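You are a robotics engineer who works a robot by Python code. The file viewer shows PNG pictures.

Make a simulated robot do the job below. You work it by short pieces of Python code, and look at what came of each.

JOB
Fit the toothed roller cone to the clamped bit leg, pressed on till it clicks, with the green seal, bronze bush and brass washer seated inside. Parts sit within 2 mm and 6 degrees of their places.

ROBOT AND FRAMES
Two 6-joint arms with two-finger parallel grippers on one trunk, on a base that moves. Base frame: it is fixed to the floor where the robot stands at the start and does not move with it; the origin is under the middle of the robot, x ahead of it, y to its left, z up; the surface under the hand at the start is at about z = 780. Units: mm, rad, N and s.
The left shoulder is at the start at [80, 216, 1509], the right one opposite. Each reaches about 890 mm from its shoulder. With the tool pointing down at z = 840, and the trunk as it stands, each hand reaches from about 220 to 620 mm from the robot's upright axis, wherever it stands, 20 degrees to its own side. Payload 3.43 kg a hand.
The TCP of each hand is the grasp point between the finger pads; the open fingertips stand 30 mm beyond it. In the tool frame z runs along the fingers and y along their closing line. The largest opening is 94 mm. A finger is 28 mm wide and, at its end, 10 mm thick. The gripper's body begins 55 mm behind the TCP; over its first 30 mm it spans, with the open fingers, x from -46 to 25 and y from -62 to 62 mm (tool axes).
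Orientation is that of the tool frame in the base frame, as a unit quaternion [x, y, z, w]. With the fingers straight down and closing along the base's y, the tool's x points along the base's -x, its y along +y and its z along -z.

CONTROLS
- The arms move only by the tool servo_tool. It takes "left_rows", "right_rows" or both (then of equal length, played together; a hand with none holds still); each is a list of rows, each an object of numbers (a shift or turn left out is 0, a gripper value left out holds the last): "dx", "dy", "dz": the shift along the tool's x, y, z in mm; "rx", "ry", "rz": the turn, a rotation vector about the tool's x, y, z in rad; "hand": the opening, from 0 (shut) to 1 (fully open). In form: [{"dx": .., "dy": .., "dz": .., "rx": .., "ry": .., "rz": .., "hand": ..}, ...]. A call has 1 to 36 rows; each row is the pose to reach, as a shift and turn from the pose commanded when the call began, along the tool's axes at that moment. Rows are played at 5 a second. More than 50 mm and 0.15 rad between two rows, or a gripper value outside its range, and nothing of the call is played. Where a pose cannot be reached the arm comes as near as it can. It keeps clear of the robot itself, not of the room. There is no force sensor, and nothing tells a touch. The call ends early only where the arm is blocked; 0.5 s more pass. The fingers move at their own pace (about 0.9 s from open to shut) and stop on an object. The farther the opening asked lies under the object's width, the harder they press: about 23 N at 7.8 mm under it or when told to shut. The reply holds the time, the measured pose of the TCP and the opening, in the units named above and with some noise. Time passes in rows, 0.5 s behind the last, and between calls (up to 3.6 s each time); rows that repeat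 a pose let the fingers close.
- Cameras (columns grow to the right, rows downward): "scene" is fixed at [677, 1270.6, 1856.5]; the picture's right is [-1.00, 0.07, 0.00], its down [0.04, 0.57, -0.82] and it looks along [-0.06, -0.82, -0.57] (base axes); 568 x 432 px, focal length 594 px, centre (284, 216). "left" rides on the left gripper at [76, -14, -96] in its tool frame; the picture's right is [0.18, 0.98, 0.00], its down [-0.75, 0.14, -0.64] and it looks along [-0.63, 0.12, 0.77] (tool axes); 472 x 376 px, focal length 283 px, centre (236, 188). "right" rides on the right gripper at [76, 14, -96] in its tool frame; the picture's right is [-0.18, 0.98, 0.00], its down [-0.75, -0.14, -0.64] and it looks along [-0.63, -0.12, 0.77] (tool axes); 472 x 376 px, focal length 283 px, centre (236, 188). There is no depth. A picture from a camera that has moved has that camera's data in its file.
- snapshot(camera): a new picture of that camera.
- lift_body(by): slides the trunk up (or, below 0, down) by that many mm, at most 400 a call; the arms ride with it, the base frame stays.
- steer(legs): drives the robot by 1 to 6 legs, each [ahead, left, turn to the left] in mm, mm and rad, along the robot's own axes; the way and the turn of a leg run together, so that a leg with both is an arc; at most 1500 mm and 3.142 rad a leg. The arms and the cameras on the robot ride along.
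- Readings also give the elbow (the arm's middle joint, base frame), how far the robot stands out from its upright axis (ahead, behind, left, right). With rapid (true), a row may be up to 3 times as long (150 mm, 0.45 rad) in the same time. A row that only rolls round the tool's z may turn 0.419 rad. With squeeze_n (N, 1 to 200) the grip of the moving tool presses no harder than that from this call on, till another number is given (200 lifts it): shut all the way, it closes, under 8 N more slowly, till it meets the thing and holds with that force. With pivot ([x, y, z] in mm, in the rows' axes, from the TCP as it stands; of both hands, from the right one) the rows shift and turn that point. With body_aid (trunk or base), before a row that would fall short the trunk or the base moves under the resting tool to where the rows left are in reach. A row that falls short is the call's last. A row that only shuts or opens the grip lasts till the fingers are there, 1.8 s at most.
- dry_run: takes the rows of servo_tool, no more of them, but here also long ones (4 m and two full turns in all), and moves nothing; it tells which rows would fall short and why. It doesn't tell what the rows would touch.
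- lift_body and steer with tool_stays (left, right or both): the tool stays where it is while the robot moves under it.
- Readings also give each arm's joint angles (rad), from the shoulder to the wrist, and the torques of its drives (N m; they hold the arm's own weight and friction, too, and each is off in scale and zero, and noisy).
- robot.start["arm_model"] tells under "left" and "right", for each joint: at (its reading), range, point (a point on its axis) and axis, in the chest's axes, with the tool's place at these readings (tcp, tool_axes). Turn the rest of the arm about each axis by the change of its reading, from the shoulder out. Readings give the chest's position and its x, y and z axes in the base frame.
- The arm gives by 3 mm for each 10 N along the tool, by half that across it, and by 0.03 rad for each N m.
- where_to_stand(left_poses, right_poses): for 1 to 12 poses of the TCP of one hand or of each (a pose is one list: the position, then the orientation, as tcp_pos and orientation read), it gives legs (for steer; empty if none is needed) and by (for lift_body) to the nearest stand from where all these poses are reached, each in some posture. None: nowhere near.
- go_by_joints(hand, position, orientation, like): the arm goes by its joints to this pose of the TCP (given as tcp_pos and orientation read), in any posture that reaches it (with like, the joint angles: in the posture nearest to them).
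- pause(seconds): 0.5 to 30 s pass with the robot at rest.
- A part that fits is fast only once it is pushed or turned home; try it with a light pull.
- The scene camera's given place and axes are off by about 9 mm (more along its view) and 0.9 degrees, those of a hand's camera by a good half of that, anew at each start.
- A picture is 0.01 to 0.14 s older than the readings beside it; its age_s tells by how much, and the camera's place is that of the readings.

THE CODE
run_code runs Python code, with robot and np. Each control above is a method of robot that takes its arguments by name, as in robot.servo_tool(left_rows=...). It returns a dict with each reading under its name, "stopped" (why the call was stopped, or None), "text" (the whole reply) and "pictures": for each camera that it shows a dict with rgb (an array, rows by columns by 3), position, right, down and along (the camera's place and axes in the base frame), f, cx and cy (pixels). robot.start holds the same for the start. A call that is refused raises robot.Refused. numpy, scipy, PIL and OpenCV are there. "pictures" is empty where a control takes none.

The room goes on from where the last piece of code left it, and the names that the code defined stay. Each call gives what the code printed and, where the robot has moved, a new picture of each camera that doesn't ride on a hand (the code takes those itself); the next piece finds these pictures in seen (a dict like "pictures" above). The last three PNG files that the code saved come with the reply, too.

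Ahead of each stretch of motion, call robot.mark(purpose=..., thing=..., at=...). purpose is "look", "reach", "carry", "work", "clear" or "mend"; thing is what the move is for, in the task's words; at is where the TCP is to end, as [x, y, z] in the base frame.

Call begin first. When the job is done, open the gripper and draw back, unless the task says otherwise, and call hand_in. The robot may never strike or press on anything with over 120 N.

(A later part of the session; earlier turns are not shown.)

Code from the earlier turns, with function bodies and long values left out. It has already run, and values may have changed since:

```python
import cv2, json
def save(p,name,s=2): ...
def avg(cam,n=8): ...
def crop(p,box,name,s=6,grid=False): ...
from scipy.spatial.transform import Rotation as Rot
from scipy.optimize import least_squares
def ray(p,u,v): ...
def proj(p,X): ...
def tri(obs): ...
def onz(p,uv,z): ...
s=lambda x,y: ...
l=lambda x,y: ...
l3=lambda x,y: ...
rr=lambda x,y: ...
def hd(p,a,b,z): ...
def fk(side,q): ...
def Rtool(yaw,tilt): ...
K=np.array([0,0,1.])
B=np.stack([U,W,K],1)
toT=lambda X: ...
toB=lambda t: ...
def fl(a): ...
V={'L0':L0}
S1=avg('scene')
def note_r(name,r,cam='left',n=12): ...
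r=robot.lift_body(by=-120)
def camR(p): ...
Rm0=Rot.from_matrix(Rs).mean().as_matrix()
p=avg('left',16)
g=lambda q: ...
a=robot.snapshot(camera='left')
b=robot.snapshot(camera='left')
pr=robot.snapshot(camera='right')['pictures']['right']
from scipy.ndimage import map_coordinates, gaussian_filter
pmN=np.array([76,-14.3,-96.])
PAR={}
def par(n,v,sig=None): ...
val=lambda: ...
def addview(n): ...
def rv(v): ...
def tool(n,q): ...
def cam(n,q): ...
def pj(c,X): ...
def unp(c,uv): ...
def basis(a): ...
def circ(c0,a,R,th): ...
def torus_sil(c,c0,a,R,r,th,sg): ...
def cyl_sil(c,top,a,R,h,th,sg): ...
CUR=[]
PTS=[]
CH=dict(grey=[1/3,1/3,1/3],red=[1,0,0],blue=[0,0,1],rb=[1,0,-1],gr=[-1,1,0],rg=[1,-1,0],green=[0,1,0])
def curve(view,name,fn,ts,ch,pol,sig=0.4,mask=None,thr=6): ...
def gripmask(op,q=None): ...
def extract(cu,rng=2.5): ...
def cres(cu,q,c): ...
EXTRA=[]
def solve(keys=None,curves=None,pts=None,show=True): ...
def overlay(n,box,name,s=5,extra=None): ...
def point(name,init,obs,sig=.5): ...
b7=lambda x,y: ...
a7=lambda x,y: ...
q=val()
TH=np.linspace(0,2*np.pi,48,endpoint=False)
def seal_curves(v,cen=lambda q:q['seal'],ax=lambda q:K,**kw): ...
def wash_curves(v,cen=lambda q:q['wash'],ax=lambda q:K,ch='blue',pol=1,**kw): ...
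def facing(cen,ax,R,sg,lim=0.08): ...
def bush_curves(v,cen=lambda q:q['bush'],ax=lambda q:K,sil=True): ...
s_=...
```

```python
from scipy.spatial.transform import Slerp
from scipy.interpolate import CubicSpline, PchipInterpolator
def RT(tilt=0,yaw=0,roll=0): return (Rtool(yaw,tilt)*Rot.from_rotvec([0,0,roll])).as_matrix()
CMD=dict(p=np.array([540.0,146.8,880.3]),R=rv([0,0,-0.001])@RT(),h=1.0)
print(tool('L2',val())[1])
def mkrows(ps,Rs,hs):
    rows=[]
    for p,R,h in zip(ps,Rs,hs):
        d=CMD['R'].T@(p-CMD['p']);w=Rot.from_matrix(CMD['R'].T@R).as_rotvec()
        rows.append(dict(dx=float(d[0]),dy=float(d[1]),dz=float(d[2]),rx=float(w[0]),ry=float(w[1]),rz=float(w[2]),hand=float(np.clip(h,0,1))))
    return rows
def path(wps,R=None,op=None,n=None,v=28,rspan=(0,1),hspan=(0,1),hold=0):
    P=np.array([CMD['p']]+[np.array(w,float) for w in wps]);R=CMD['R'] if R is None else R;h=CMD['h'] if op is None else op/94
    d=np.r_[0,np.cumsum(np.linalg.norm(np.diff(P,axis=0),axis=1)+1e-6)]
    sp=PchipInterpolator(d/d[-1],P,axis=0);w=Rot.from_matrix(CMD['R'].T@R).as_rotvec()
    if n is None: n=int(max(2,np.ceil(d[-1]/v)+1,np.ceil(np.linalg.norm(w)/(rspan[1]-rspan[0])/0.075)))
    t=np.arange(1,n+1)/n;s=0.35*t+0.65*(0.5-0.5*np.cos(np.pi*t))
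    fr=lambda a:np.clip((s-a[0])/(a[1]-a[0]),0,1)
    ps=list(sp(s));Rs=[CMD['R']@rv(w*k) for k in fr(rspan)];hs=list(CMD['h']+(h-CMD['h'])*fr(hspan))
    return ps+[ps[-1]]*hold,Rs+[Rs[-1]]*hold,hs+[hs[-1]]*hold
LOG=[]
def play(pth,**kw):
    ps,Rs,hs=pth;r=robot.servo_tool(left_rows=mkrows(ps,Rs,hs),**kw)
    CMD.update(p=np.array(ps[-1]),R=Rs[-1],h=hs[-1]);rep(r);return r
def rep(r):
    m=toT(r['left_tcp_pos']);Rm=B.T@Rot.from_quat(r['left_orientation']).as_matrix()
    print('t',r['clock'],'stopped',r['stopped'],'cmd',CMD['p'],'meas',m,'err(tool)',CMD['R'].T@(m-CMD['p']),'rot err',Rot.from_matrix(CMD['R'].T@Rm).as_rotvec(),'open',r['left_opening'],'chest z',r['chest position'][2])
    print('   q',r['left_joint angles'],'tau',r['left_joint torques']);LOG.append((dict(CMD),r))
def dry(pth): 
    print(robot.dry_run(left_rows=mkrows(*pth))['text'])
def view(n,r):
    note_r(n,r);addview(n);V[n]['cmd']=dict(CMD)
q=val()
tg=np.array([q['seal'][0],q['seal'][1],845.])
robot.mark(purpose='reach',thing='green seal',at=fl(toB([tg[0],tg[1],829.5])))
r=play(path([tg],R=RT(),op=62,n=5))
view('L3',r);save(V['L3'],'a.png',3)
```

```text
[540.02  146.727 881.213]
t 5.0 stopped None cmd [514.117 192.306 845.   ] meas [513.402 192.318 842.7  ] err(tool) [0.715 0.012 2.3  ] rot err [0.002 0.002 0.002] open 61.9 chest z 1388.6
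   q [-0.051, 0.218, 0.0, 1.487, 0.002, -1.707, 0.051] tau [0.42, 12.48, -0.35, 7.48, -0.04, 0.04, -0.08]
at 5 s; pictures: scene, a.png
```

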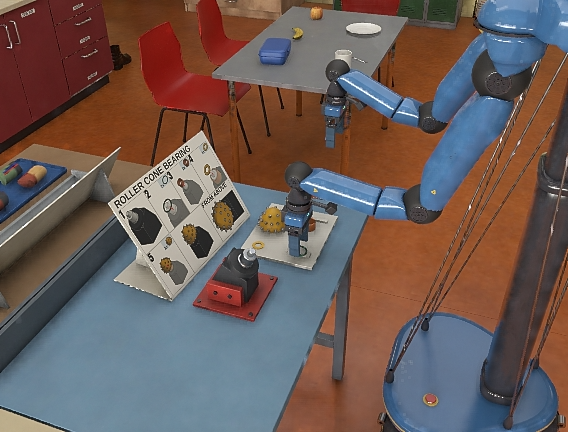

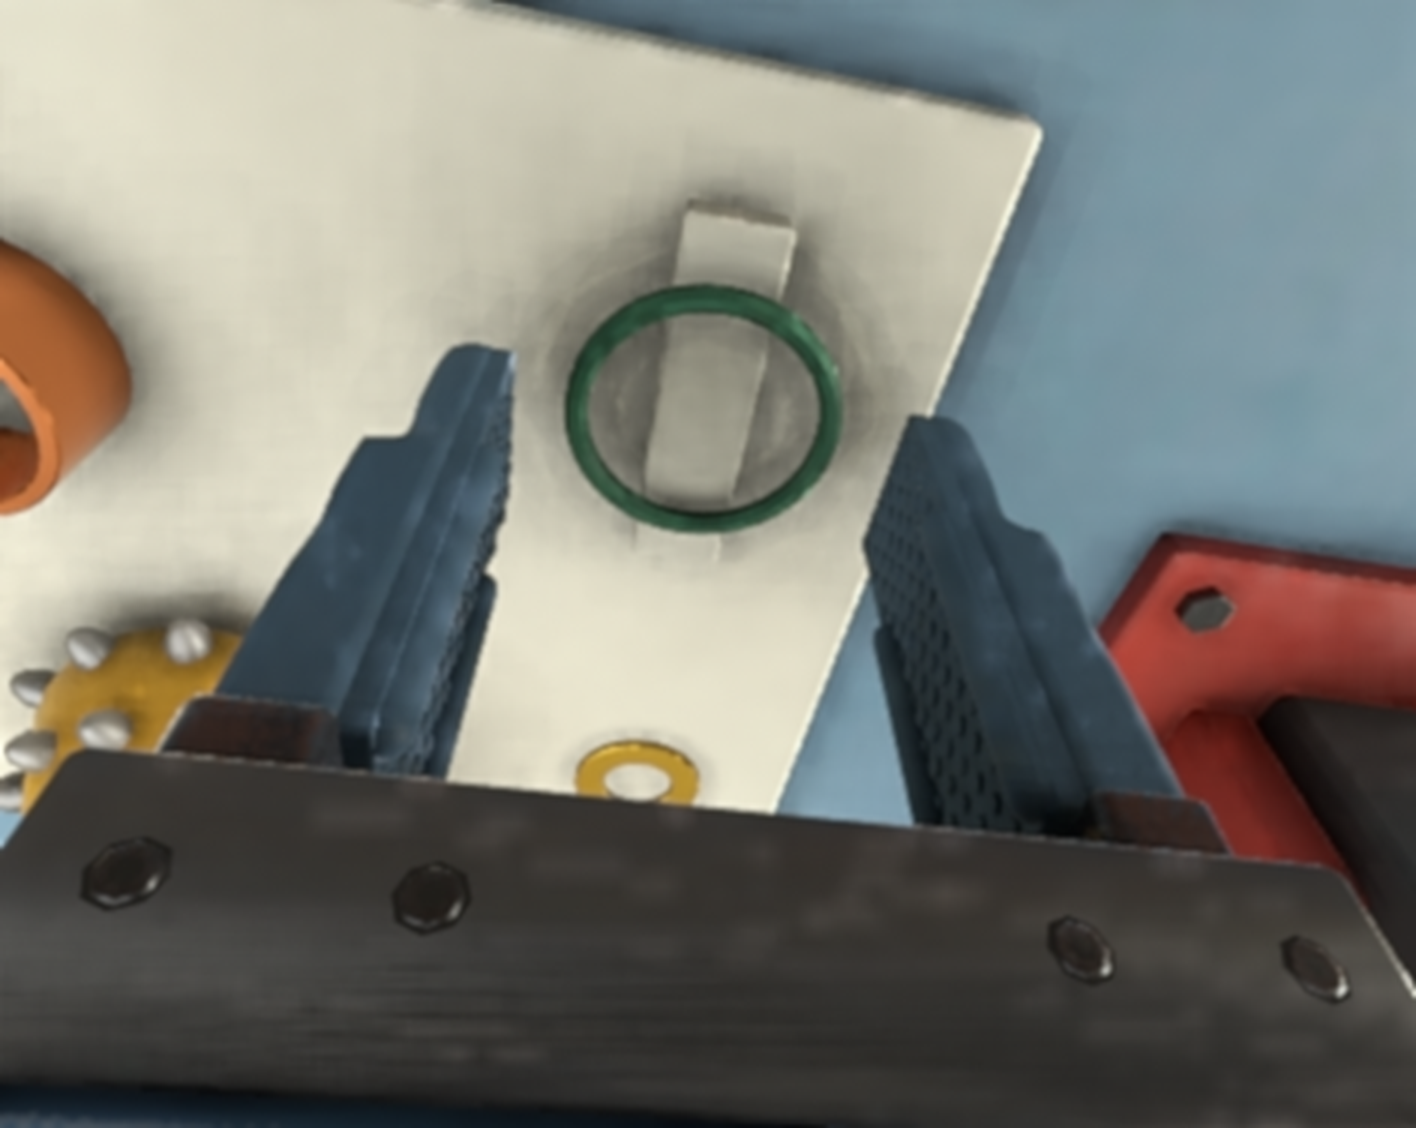

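```python
p=avg('left',12)
print(V['L3']['position'],p['position'],cv2.phaseCorrelate(g(V['L3'])[30:190,180:350],g(p)[30:190,180:350]),V['L3']['t'])
crop(V['L3'],(130,105,200,195),'a.png',10,True)
crop(V['L3'],(270,125,420,215),'b.png',10,True)
```

```text
[471.4 -13.5 939.1] [471.4 -13.5 939.1] ((0.004496333676826225, -0.005091944802970261), 0.9782646963331434) [512.92  192.516 842.874]
at 5 s; pictures: a.png, b.png
```

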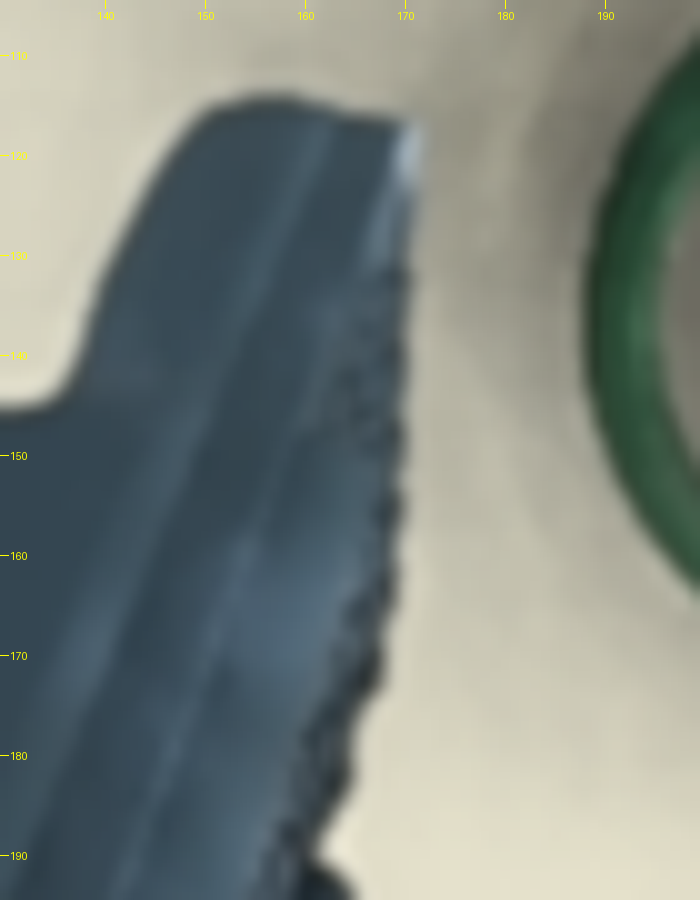

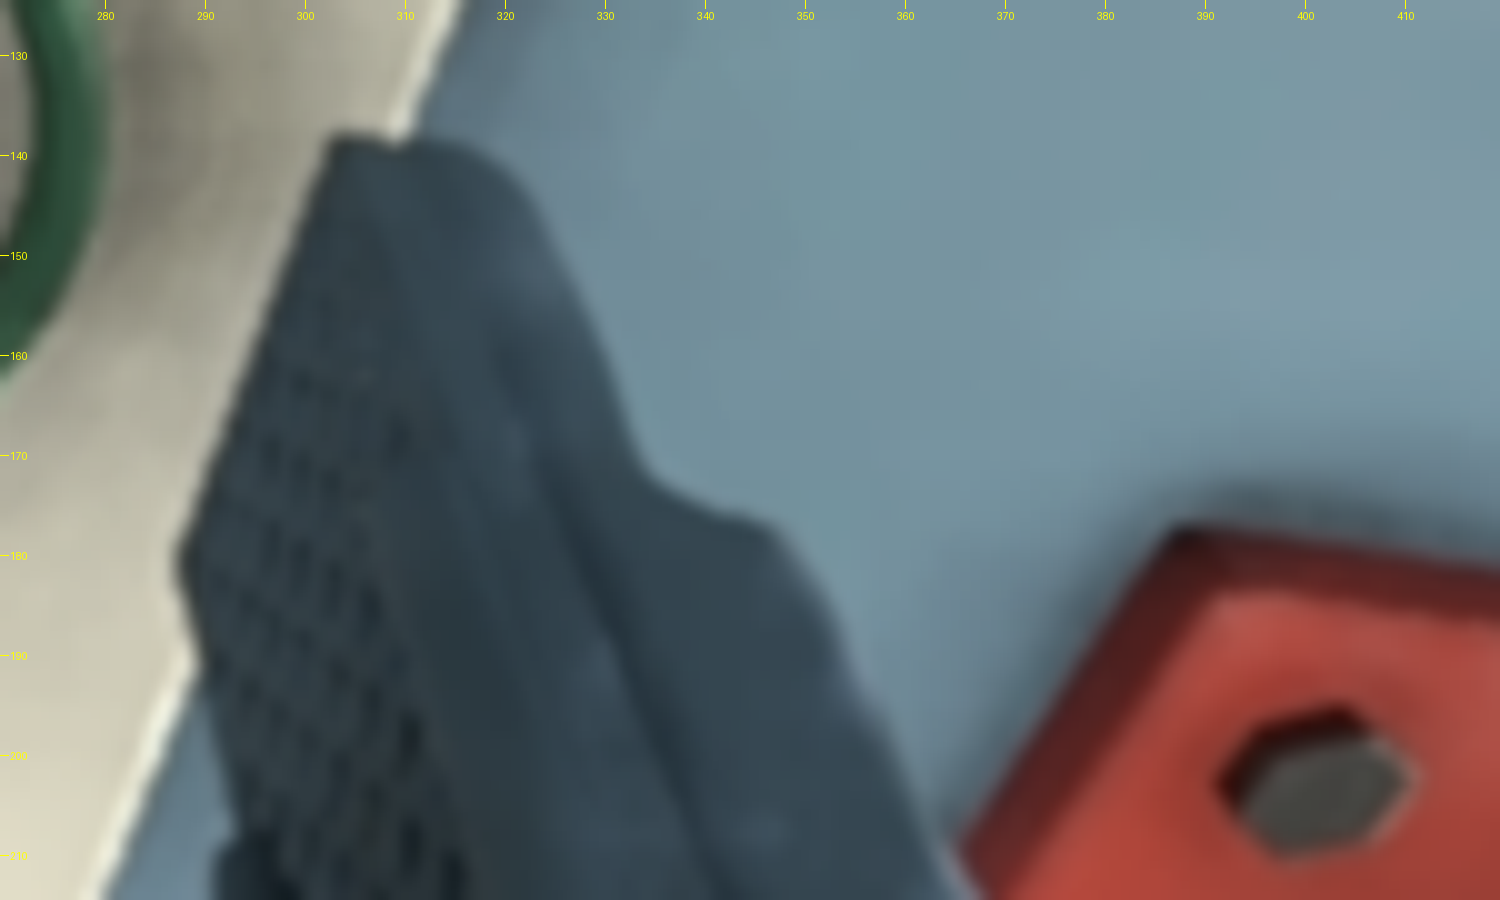

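```python
def padpt(sx,sy,op): return lambda q:(q['pad']+[0,(op-94)/2,0])*[sx,sy,1]
for sx,sy,uv in [(1,-1,(171.9,117.0)),(1,1,(303.2,138.0)),(-1,1,(287.2,181.0))]:
    PTS.append(('tool',padpt(sx,sy,62.0),np.array(uv),.4))
point('bolt1',None,dict(L3=(270+1326/10,125+796/10)))
point('railc',None,dict(L3=l3(719,562)),1.)
point('railn',[480,201,798],dict(L2=l3(1058,56),L3=l3(798,232)),.6)
point('railn2',[480,187,798],dict(L2=l3(962,37),L3=l3(687,213)),.6)
point('platec',[537,303,780],dict(L0=l(283,91),L1=b7(1040,521),L2=l3(1319,379),L3=(270+1175/10,125+521/10)),.7)
seal_curves('L3');wash_curves('L3');bush_curves('L3')
def refit(rngs=(3,2,1.5),show=True,keys=None,views=None):
    cs=[c for c in CUR if views is None or c['view'] in views]
    for rng in rngs:
        for cu in cs: extract(cu,rng)
        s_=solve(keys=keys,show=show if rng==rngs[-1] else False)
    for cu in cs: 
        if views and len(cu['tt']): print(cu['view'],cu['name'],len(cu['tt']),np.round(np.sqrt(np.mean(cres(cu,val(),cam(cu['view'],val()))**2)),2),end='; ')
    print('cost',s_.cost)
refit(views=['L3'])
def intool(n,X):
    Rt,t=tool(n,val());return Rt.T@(X-t)
print('seal in tool',intool('L3',val()['seal']))
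overlay('L3',(150,50,330,280),'a.png',5)
```

```text
mR [-7.396  4.898  6.39 ] +- [2.268 2.887 2.338]
mp [-0.761  0.475  5.58 ] +- [0.821 0.415 1.267]
fs [-0.517] +- [3.323]
k1 [-0.629] +- [2.]
vp_L0 [-0.446 -0.096 -0.142] +- [0.546 0.607 0.613]
vr_L0 [-0.078  0.039 -0.475] +- [1.153 1.111 1.078]
vp_L1 [-0.044  0.199  0.227] +- [0.474 0.464 0.545]
vr_L1 [ 0.204 -0.171  0.397] +- [1.117 1.118 0.926]
vp_L2 [ 0.345  0.327 -0.383] +- [0.416 0.436 0.434]
vr_L2 [ 0.239 -0.27   0.082] +- [1.055 1.026 0.854]
bolt1 [548.242 315.706 792.365] +- [1.118 0.86  1.754]
trayc [678.99  236.718 789.198] +- [1.924 0.884 2.171]
railc [549.187 201.601 796.339] +- [1.172 0.597 1.898]
pad [13.403 47.447 29.969] +- [0.174 0.367 0.299]
seal [514.848 192.558 799.174] +- [0.932 0.46  1.61 ]
sealR [22.928  2.159] +- [0.1   0.032]
wash [636.184 195.04  790.863] +- [1.268 0.588 1.692]
washR [17.363  9.293] +- [0.136 0.129]
washT [1.49] +- [0.308]
bush [527.289  65.219 812.277] +- [0.98  0.634 1.59 ]
bushR [21.462 18.62  23.593] +- [0.109 0.095 0.19 ]
vp_L3 [ 0.146 -0.43   0.298] +- [0.439 0.408 0.49 ]
vr_L3 [-0.149  0.42  -0.319] +- [1.124 1.087 0.896]
railn [480.533 201.973 794.818] +- [0.925 0.624 2.089]
railn2 [480.857 183.931 794.239] +- [0.92  0.536 2.052]
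platec [536.394 303.455 779.648] +- [1.14  0.939 1.903]
L3 seal_o 45 0.19; L3 seal_i 46 0.19; L3 wash_o 25 0.16; L3 wash_i 29 0.16; L3 bush_so 18 0.29; L3 bush_si 10 0.21; L3 bush_to 9 0.75; L3 bush_ti 1 0.21; cost 55.694358193173635
seal in tool [-1.825  0.513 43.996]
at 5 s; pictures: a.png
```

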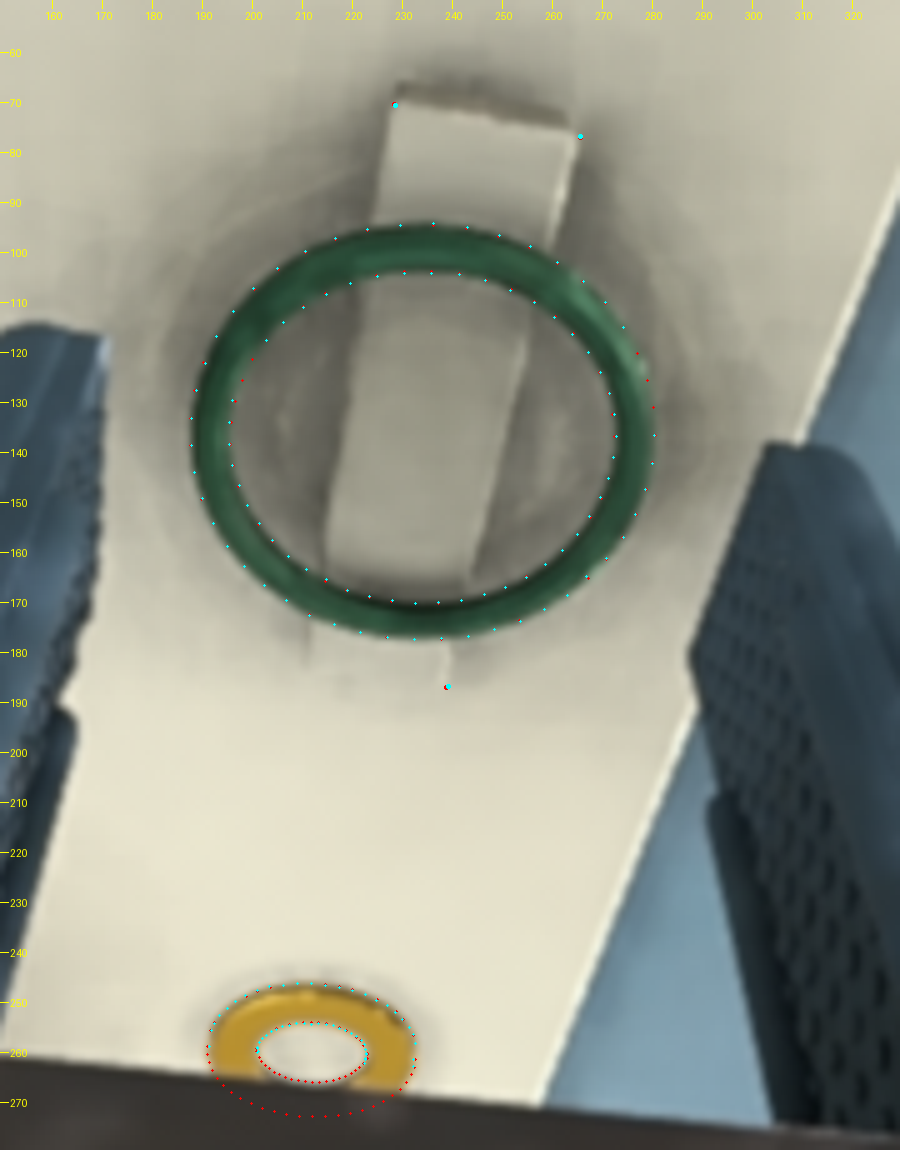

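```python
def cat(*ps): return tuple(sum((list(p[i]) for p in ps),[]) for i in range(3))
def grip(pth,op,n=2):
    ps,Rs,hs=pth;return ps+[ps[-1]]*n,Rs+[Rs[-1]]*n,hs+[op/94]*n
s3=intool('L3',val()['seal'])
tg=CMD['p']+CMD['R']@(s3-[0,0,27.2])
robot.mark(purpose='reach',thing='green seal',at=fl(toB(tg)))
r=play(grip(path([tg],op=57,n=3),43,3))
view('L4',r);crop(V['L4'],(130,60,340,280),'a.png',5,True)
```

```text
t 6.7 stopped None cmd [515.941 192.819 828.204] meas [515.932 193.767 827.1  ] err(tool) [0.01  0.948 1.104] rot err [-0.001 -0.006  0.002] open 49.2 chest z 1388.7
   q [-0.051, 0.222, 0.0, 1.433, -0.002, -1.649, 0.051] tau [0.03, 12.76, -0.43, 6.84, 0.09, -0.09, -0.07]
at 7 s; pictures: scene, a.png
```

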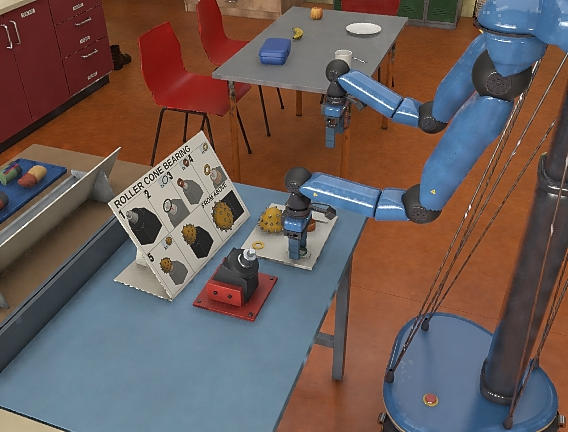

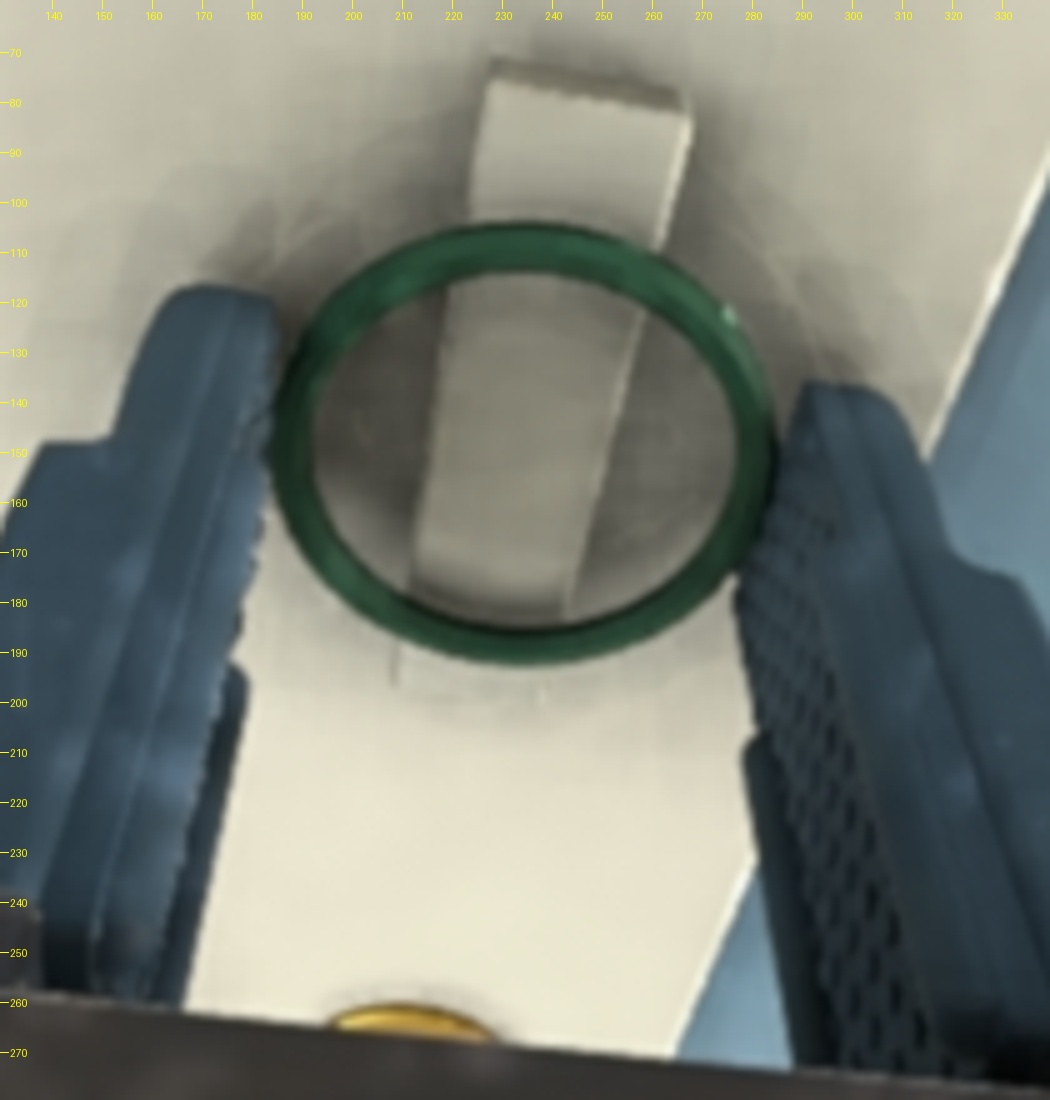

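```python
def heldfn(n,key):
    def cen(q):
        Rt,t=tool(n,q);return t+Rt@q[key]
    def ax(q):
        Rt,t=tool(n,q);a=np.array([q[key+'a'][0],q[key+'a'][1],-1.]);return Rt@a/np.linalg.norm(a)
    return cen,ax
def seal_curves(v,cen=lambda q:q['seal'],ax=lambda q:K,ch='gr',**kw):
    sg=1 if ch=='gr' else -1
    curve(v,'seal_o',lambda q,c,t:torus_sil(c,cen(q),ax(q),*q['sealR'],t,1),TH,ch,sg,**kw)
    curve(v,'seal_i',lambda q,c,t:torus_sil(c,cen(q),ax(q),*q['sealR'],t,-1),TH,ch,-sg,**kw)
par('h4',[0,0,28]);par('h4a',[0,0],0.1)
seal_curves('L4',*heldfn('L4','h4'),ch='red')
point('railn',None,dict(L4=(130+695/5,60+117/5)));point('railn2',None,dict(L4=(130+486/5,60+80/5)))
PTS.append(('tool',padpt(1,1,49.2),np.array((130+805/5,60+382/5)),.5));PTS.append(('tool',padpt(1,-1,49.2),np.array((130+280/5,60+298/5)),.7))
refit(views=['L4'],show=['m','h4','seal','vp_L4','vr_L4','pad'])
print('seal(world) in tool',intool('L4',val()['seal']))
overlay('L4',(130,60,340,280),'a.png',5)
crop(V['L0'],(125,180,225,275),'b.png',11,True)
crop(S1,(215,238,270,290),'c.png',18,True)
```

```text
mR [-7.921  5.351  5.665] +- [2.192 2.794 2.245]
mp [-0.702  0.297  5.383] +- [0.735 0.389 1.151]
pad [13.399 47.54  29.97 ] +- [0.158 0.306 0.299]
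seal [514.538 192.56  799.446] +- [0.844 0.404 1.464]
sealR [22.921  2.169] +- [0.098 0.027]
vp_L4 [ 0.305 -0.14   0.01 ] +- [0.445 0.404 0.661]
vr_L4 [-0.021 -0.029  0.031] +- [1.199 1.199 1.197]
h4 [ 0.598 -0.004 27.295] +- [0.82  0.193 1.352]
h4a [-0.001 -0.021] +- [0.012 0.01 ]
L4 seal_o 34 0.22; L4 seal_i 48 0.32; cost 59.78247162336107
seal(world) in tool [ 1.049 -0.547 27.837]
at 7 s; pictures: a.png, b.png, c.png
```

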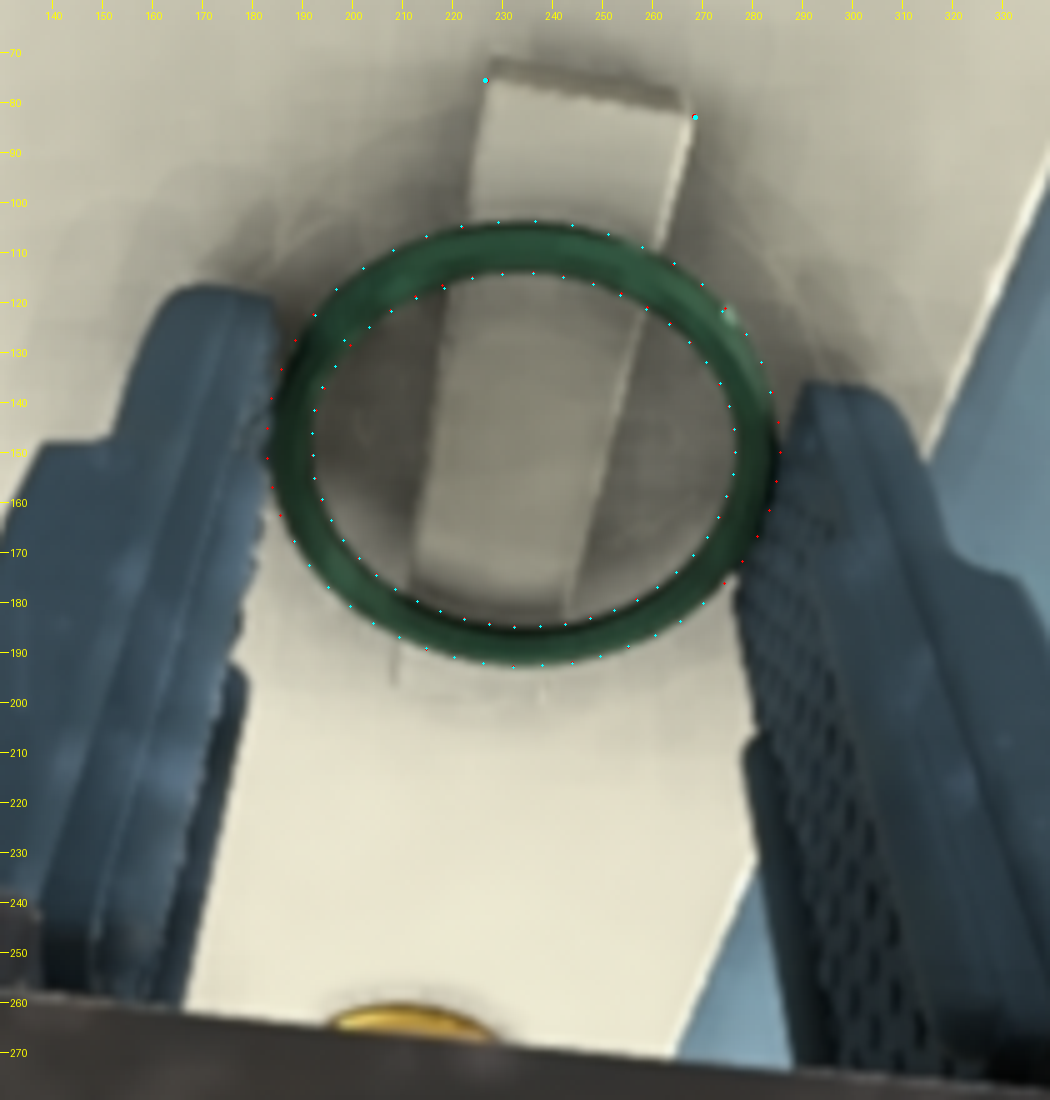

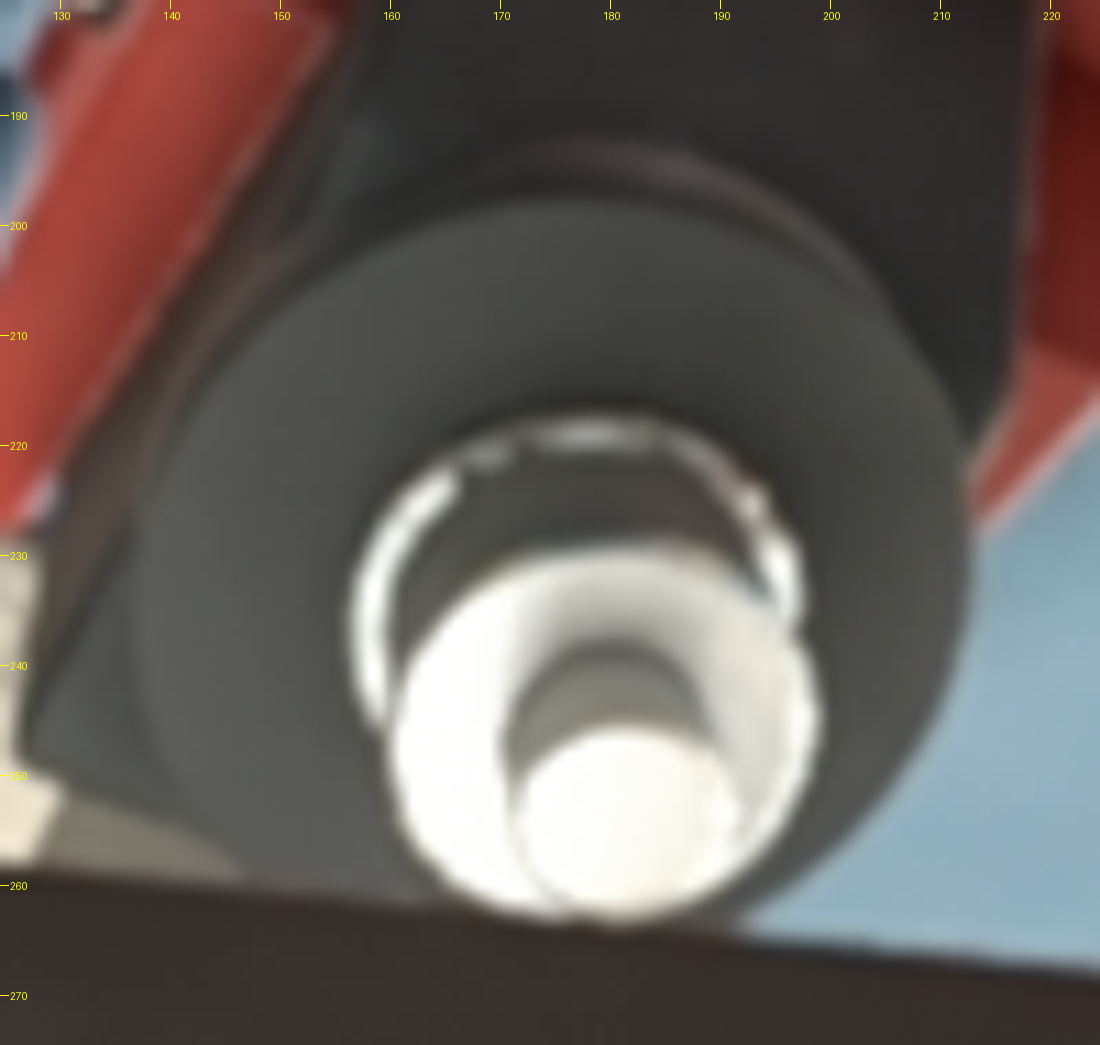

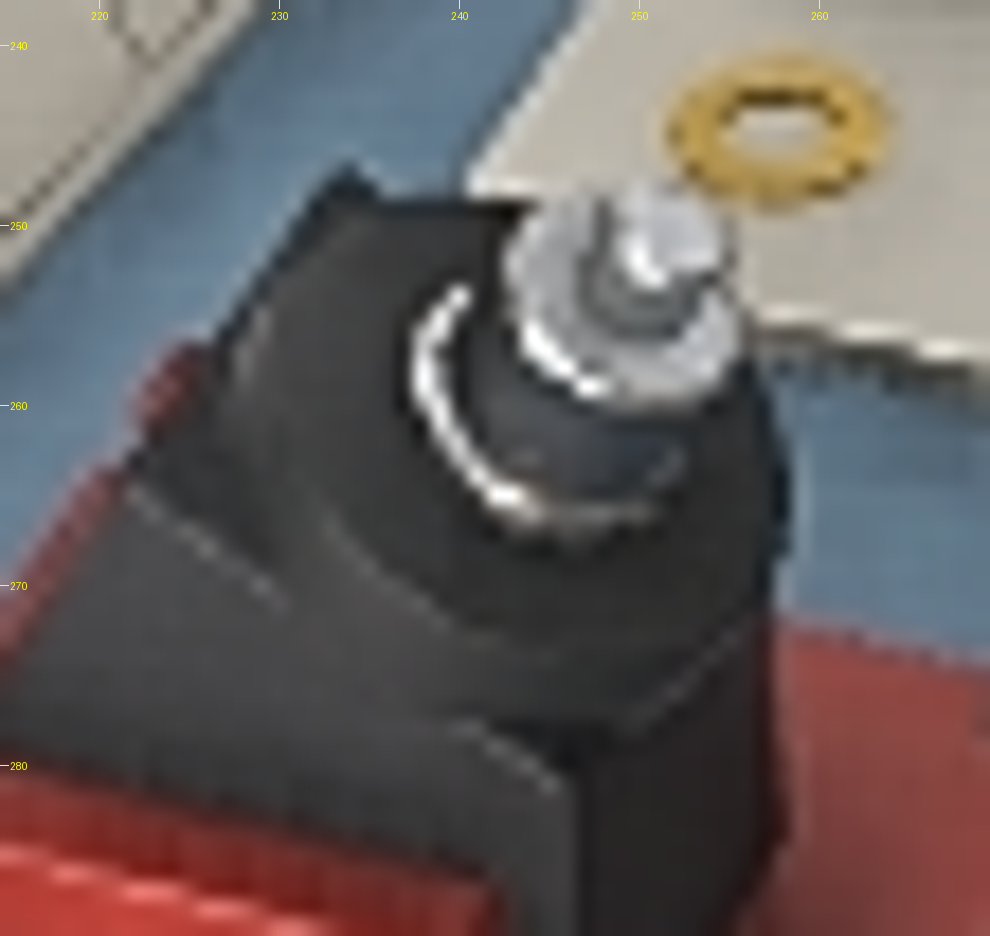

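```python
q=val()
s7=lambda x,y:(185+x/7,170+y/7)
c0=cam('L0',q)
def onT(c,uv,z):
    o,d=unp(c,uv);return o+d*(z-o[2])/d[2]
bolt2=onT(c0,l(910,532),q['bolt1'][2]);print('bolt2',bolt2,np.degrees(np.arctan2(*(bolt2-q['bolt1'])[:2])))
known=[(q['bolt1'],s7(607,754)),(bolt2,s7(459,1009)),(q['wash'],s7(513,526)),(q['seal'],s7(795,567)),(q['bush'],s7(864,357)),(q['trayc'],s7(390,549))]
RS0=B.T@camR(S1);pS0=toT(S1['position'])
def scam(x): return (rv(x[:3])@RS0,pS0+x[3:6],593.5)
def spj(c,X):
    Z=(np.asarray(X,float)-c[1])@c[0];return np.array([284,216])+c[2]*Z[...,:2]/Z[...,2:]
f=lambda x:np.concatenate([(spj(scam(x),X)-uv)/.3 for X,uv in known]+[x[:3]/.012,x[3:]/9])
sx=least_squares(f,np.zeros(6)).x;SC=scam(sx);print(sx,f(sx)[:12]*.3)
def tri2(uvL,uvS):
    s_=least_squares(lambda X:np.r_[pj(c0,X)-uvL,(spj(SC,X)-uvS)],[570,388,920.]);return s_.x,s_.fun
s18=lambda x,y:(215+x/18,238+y/18); l11=lambda x,y:(125+x/11,180+y/11)
o={}
for n,a,b in [('pin',l11(630,825),s18(668,228)),('jtop',l11(607,737),s18(625,297)),('collar',l11(578,630),s18(552,395)),('boss',l11(552,585),s18(518,425))]:
    o[n]=tri2(a,b);print(n,*o[n])
d=o['pin'][0]-o['boss'][0];print(np.linalg.norm(d),np.degrees(np.arctan2(-d[0],d[2])),d)
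```

```text
bolt2 [548.372 459.438 792.717] 0.2225422340771199
[  0.021   0.015   0.012   3.422 -12.904  15.779] [ 0.135 -0.25   0.169 -0.638  0.446 -0.902  0.113  0.079  0.505  0.282 -1.371  1.468]
pin [569.647 388.291 933.125] [-0.231  0.264  0.506  0.869]
jtop [577.115 387.874 919.253] [-0.153  0.176  0.329  0.544]
collar [589.241 387.825 898.607] [-0.083  0.097  0.173  0.274]
boss [595.061 386.403 889.608] [-0.138  0.162  0.281  0.441]
50.43035479395628 30.28501294130408 [-25.414   1.889  43.517]
at 7 s; pictures: none, as the robot has not moved
```

```python
AX=np.array([-.5,0,np.sqrt(.75)]);BOSS=np.array([595,387.8,889.6])
tg=BOSS+AX*115
pth=path([CMD['p']+[0,2,40],[519,275,955],tg],R=RT(np.pi/6),rspan=(.12,.95),v=28)
dry(pth)
robot.mark(purpose='carry',thing='green seal',at=fl(toB(BOSS+AX*30)))
r=play(pth)
view('P1',r);save(V['P1'],'a.png',3)
```

```text
every row is in reach
t 9.5 stopped None cmd [537.5   387.8   989.193] meas [539.33  388.096 988.9  ] err(tool) [-1.438  0.296  1.169] rot err [-0.004 -0.003  0.001] open 49.2 chest z 1388.6
   q [0.452, 0.18, 0.0, 1.918, 0.218, -1.616, -0.387] tau [-0.33, 11.69, -0.56, 7.61, 0.16, 0.6, -0.02]
at 9 s; pictures: scene, a.png
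```

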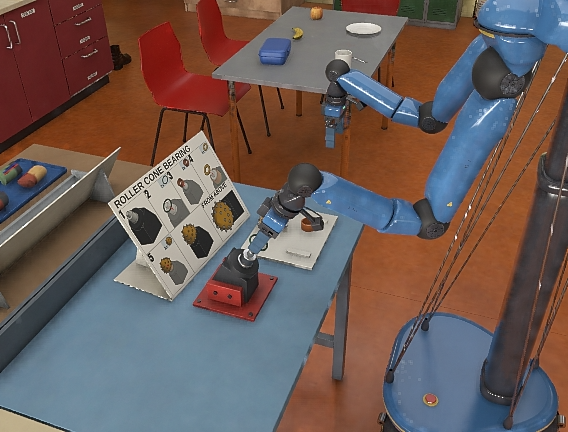

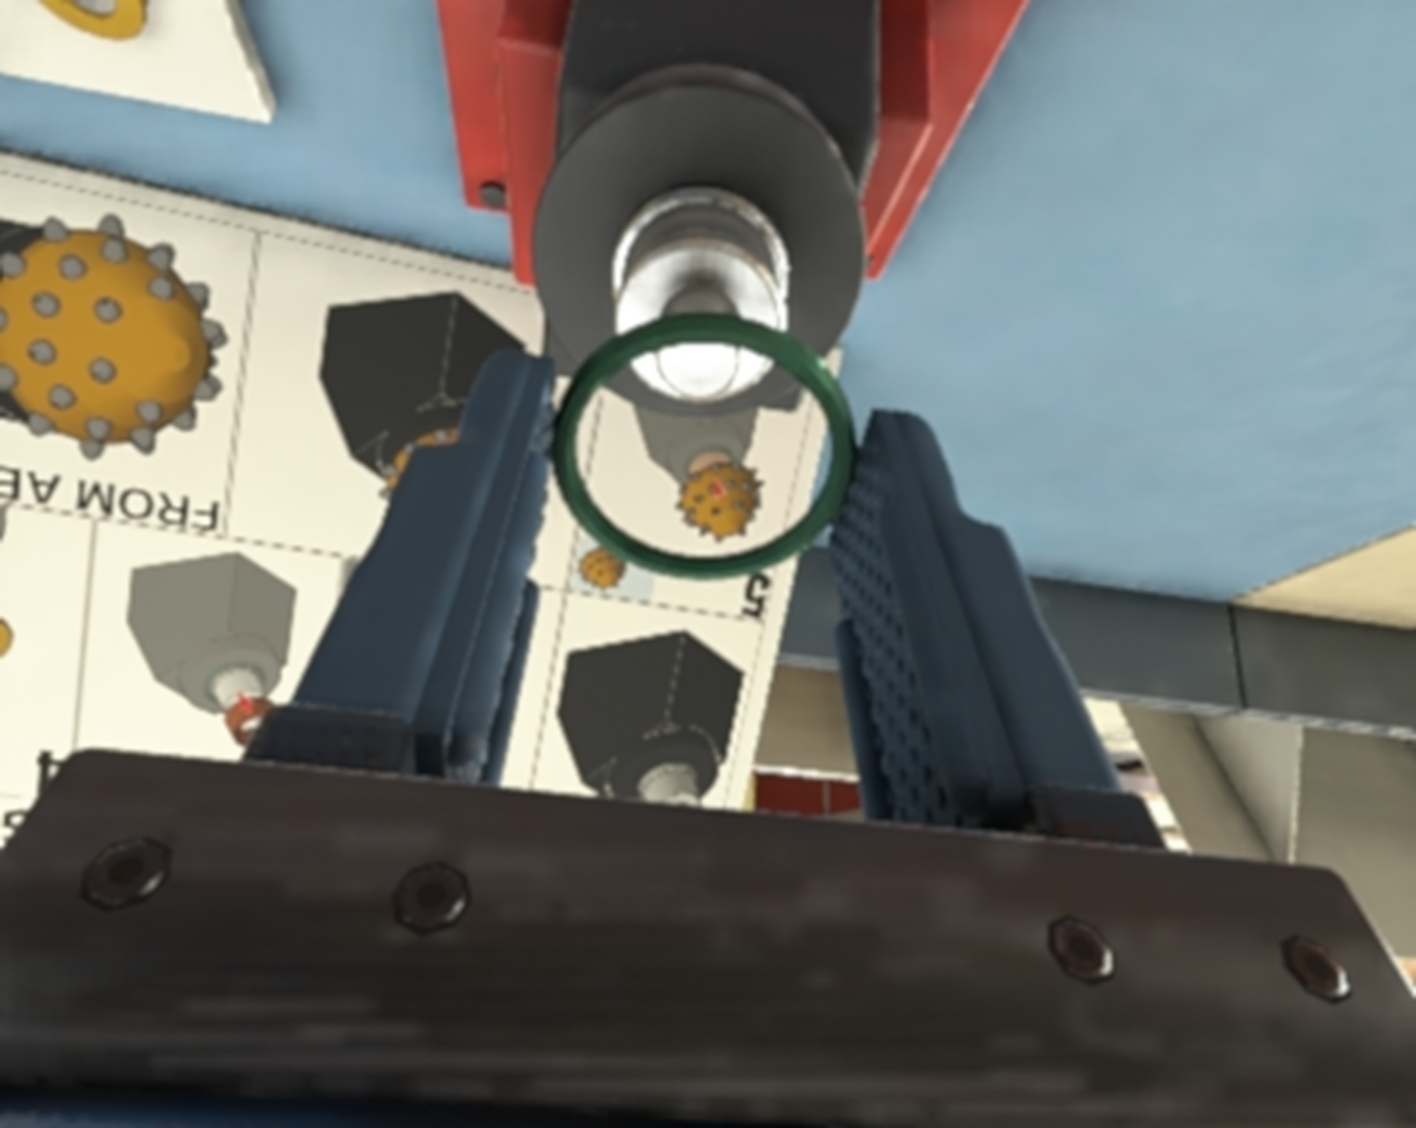

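```python
par('boss',BOSS);par('axis',[np.pi/6,0],[0.1,0.1])
def axf(q):
    t,y=q['axis'];return np.array([-np.sin(t)*np.cos(y),-np.sin(t)*np.sin(y),np.cos(t)])
par('bossR',39.);par('col',[20.8,6.]);par('jou',[17.8,34.]);par('pil',[8.7,50.])
def ring(q,s,R,t): return circ(q['boss']+s*axf(q),axf(q),R,t)[0]
def pinmodel(q):
    t=np.linspace(0,6.283,70)
    return np.concatenate([ring(q,0,q['bossR'][0],t),ring(q,q['col'][1],q['col'][0],t),ring(q,q['jou'][1],q['jou'][0],t),ring(q,q['pil'][1],q['pil'][0],t)])
crop(V['P1'],(165,10,305,150),'a.png',8,True)
overlay('P1',(165,10,305,150),'b.png',8,pinmodel(val()))
overlay('L0',(125,180,225,275),'c.png',10,pinmodel(val()))
```

```text
at 9 s; pictures: a.png, b.png, c.png
```

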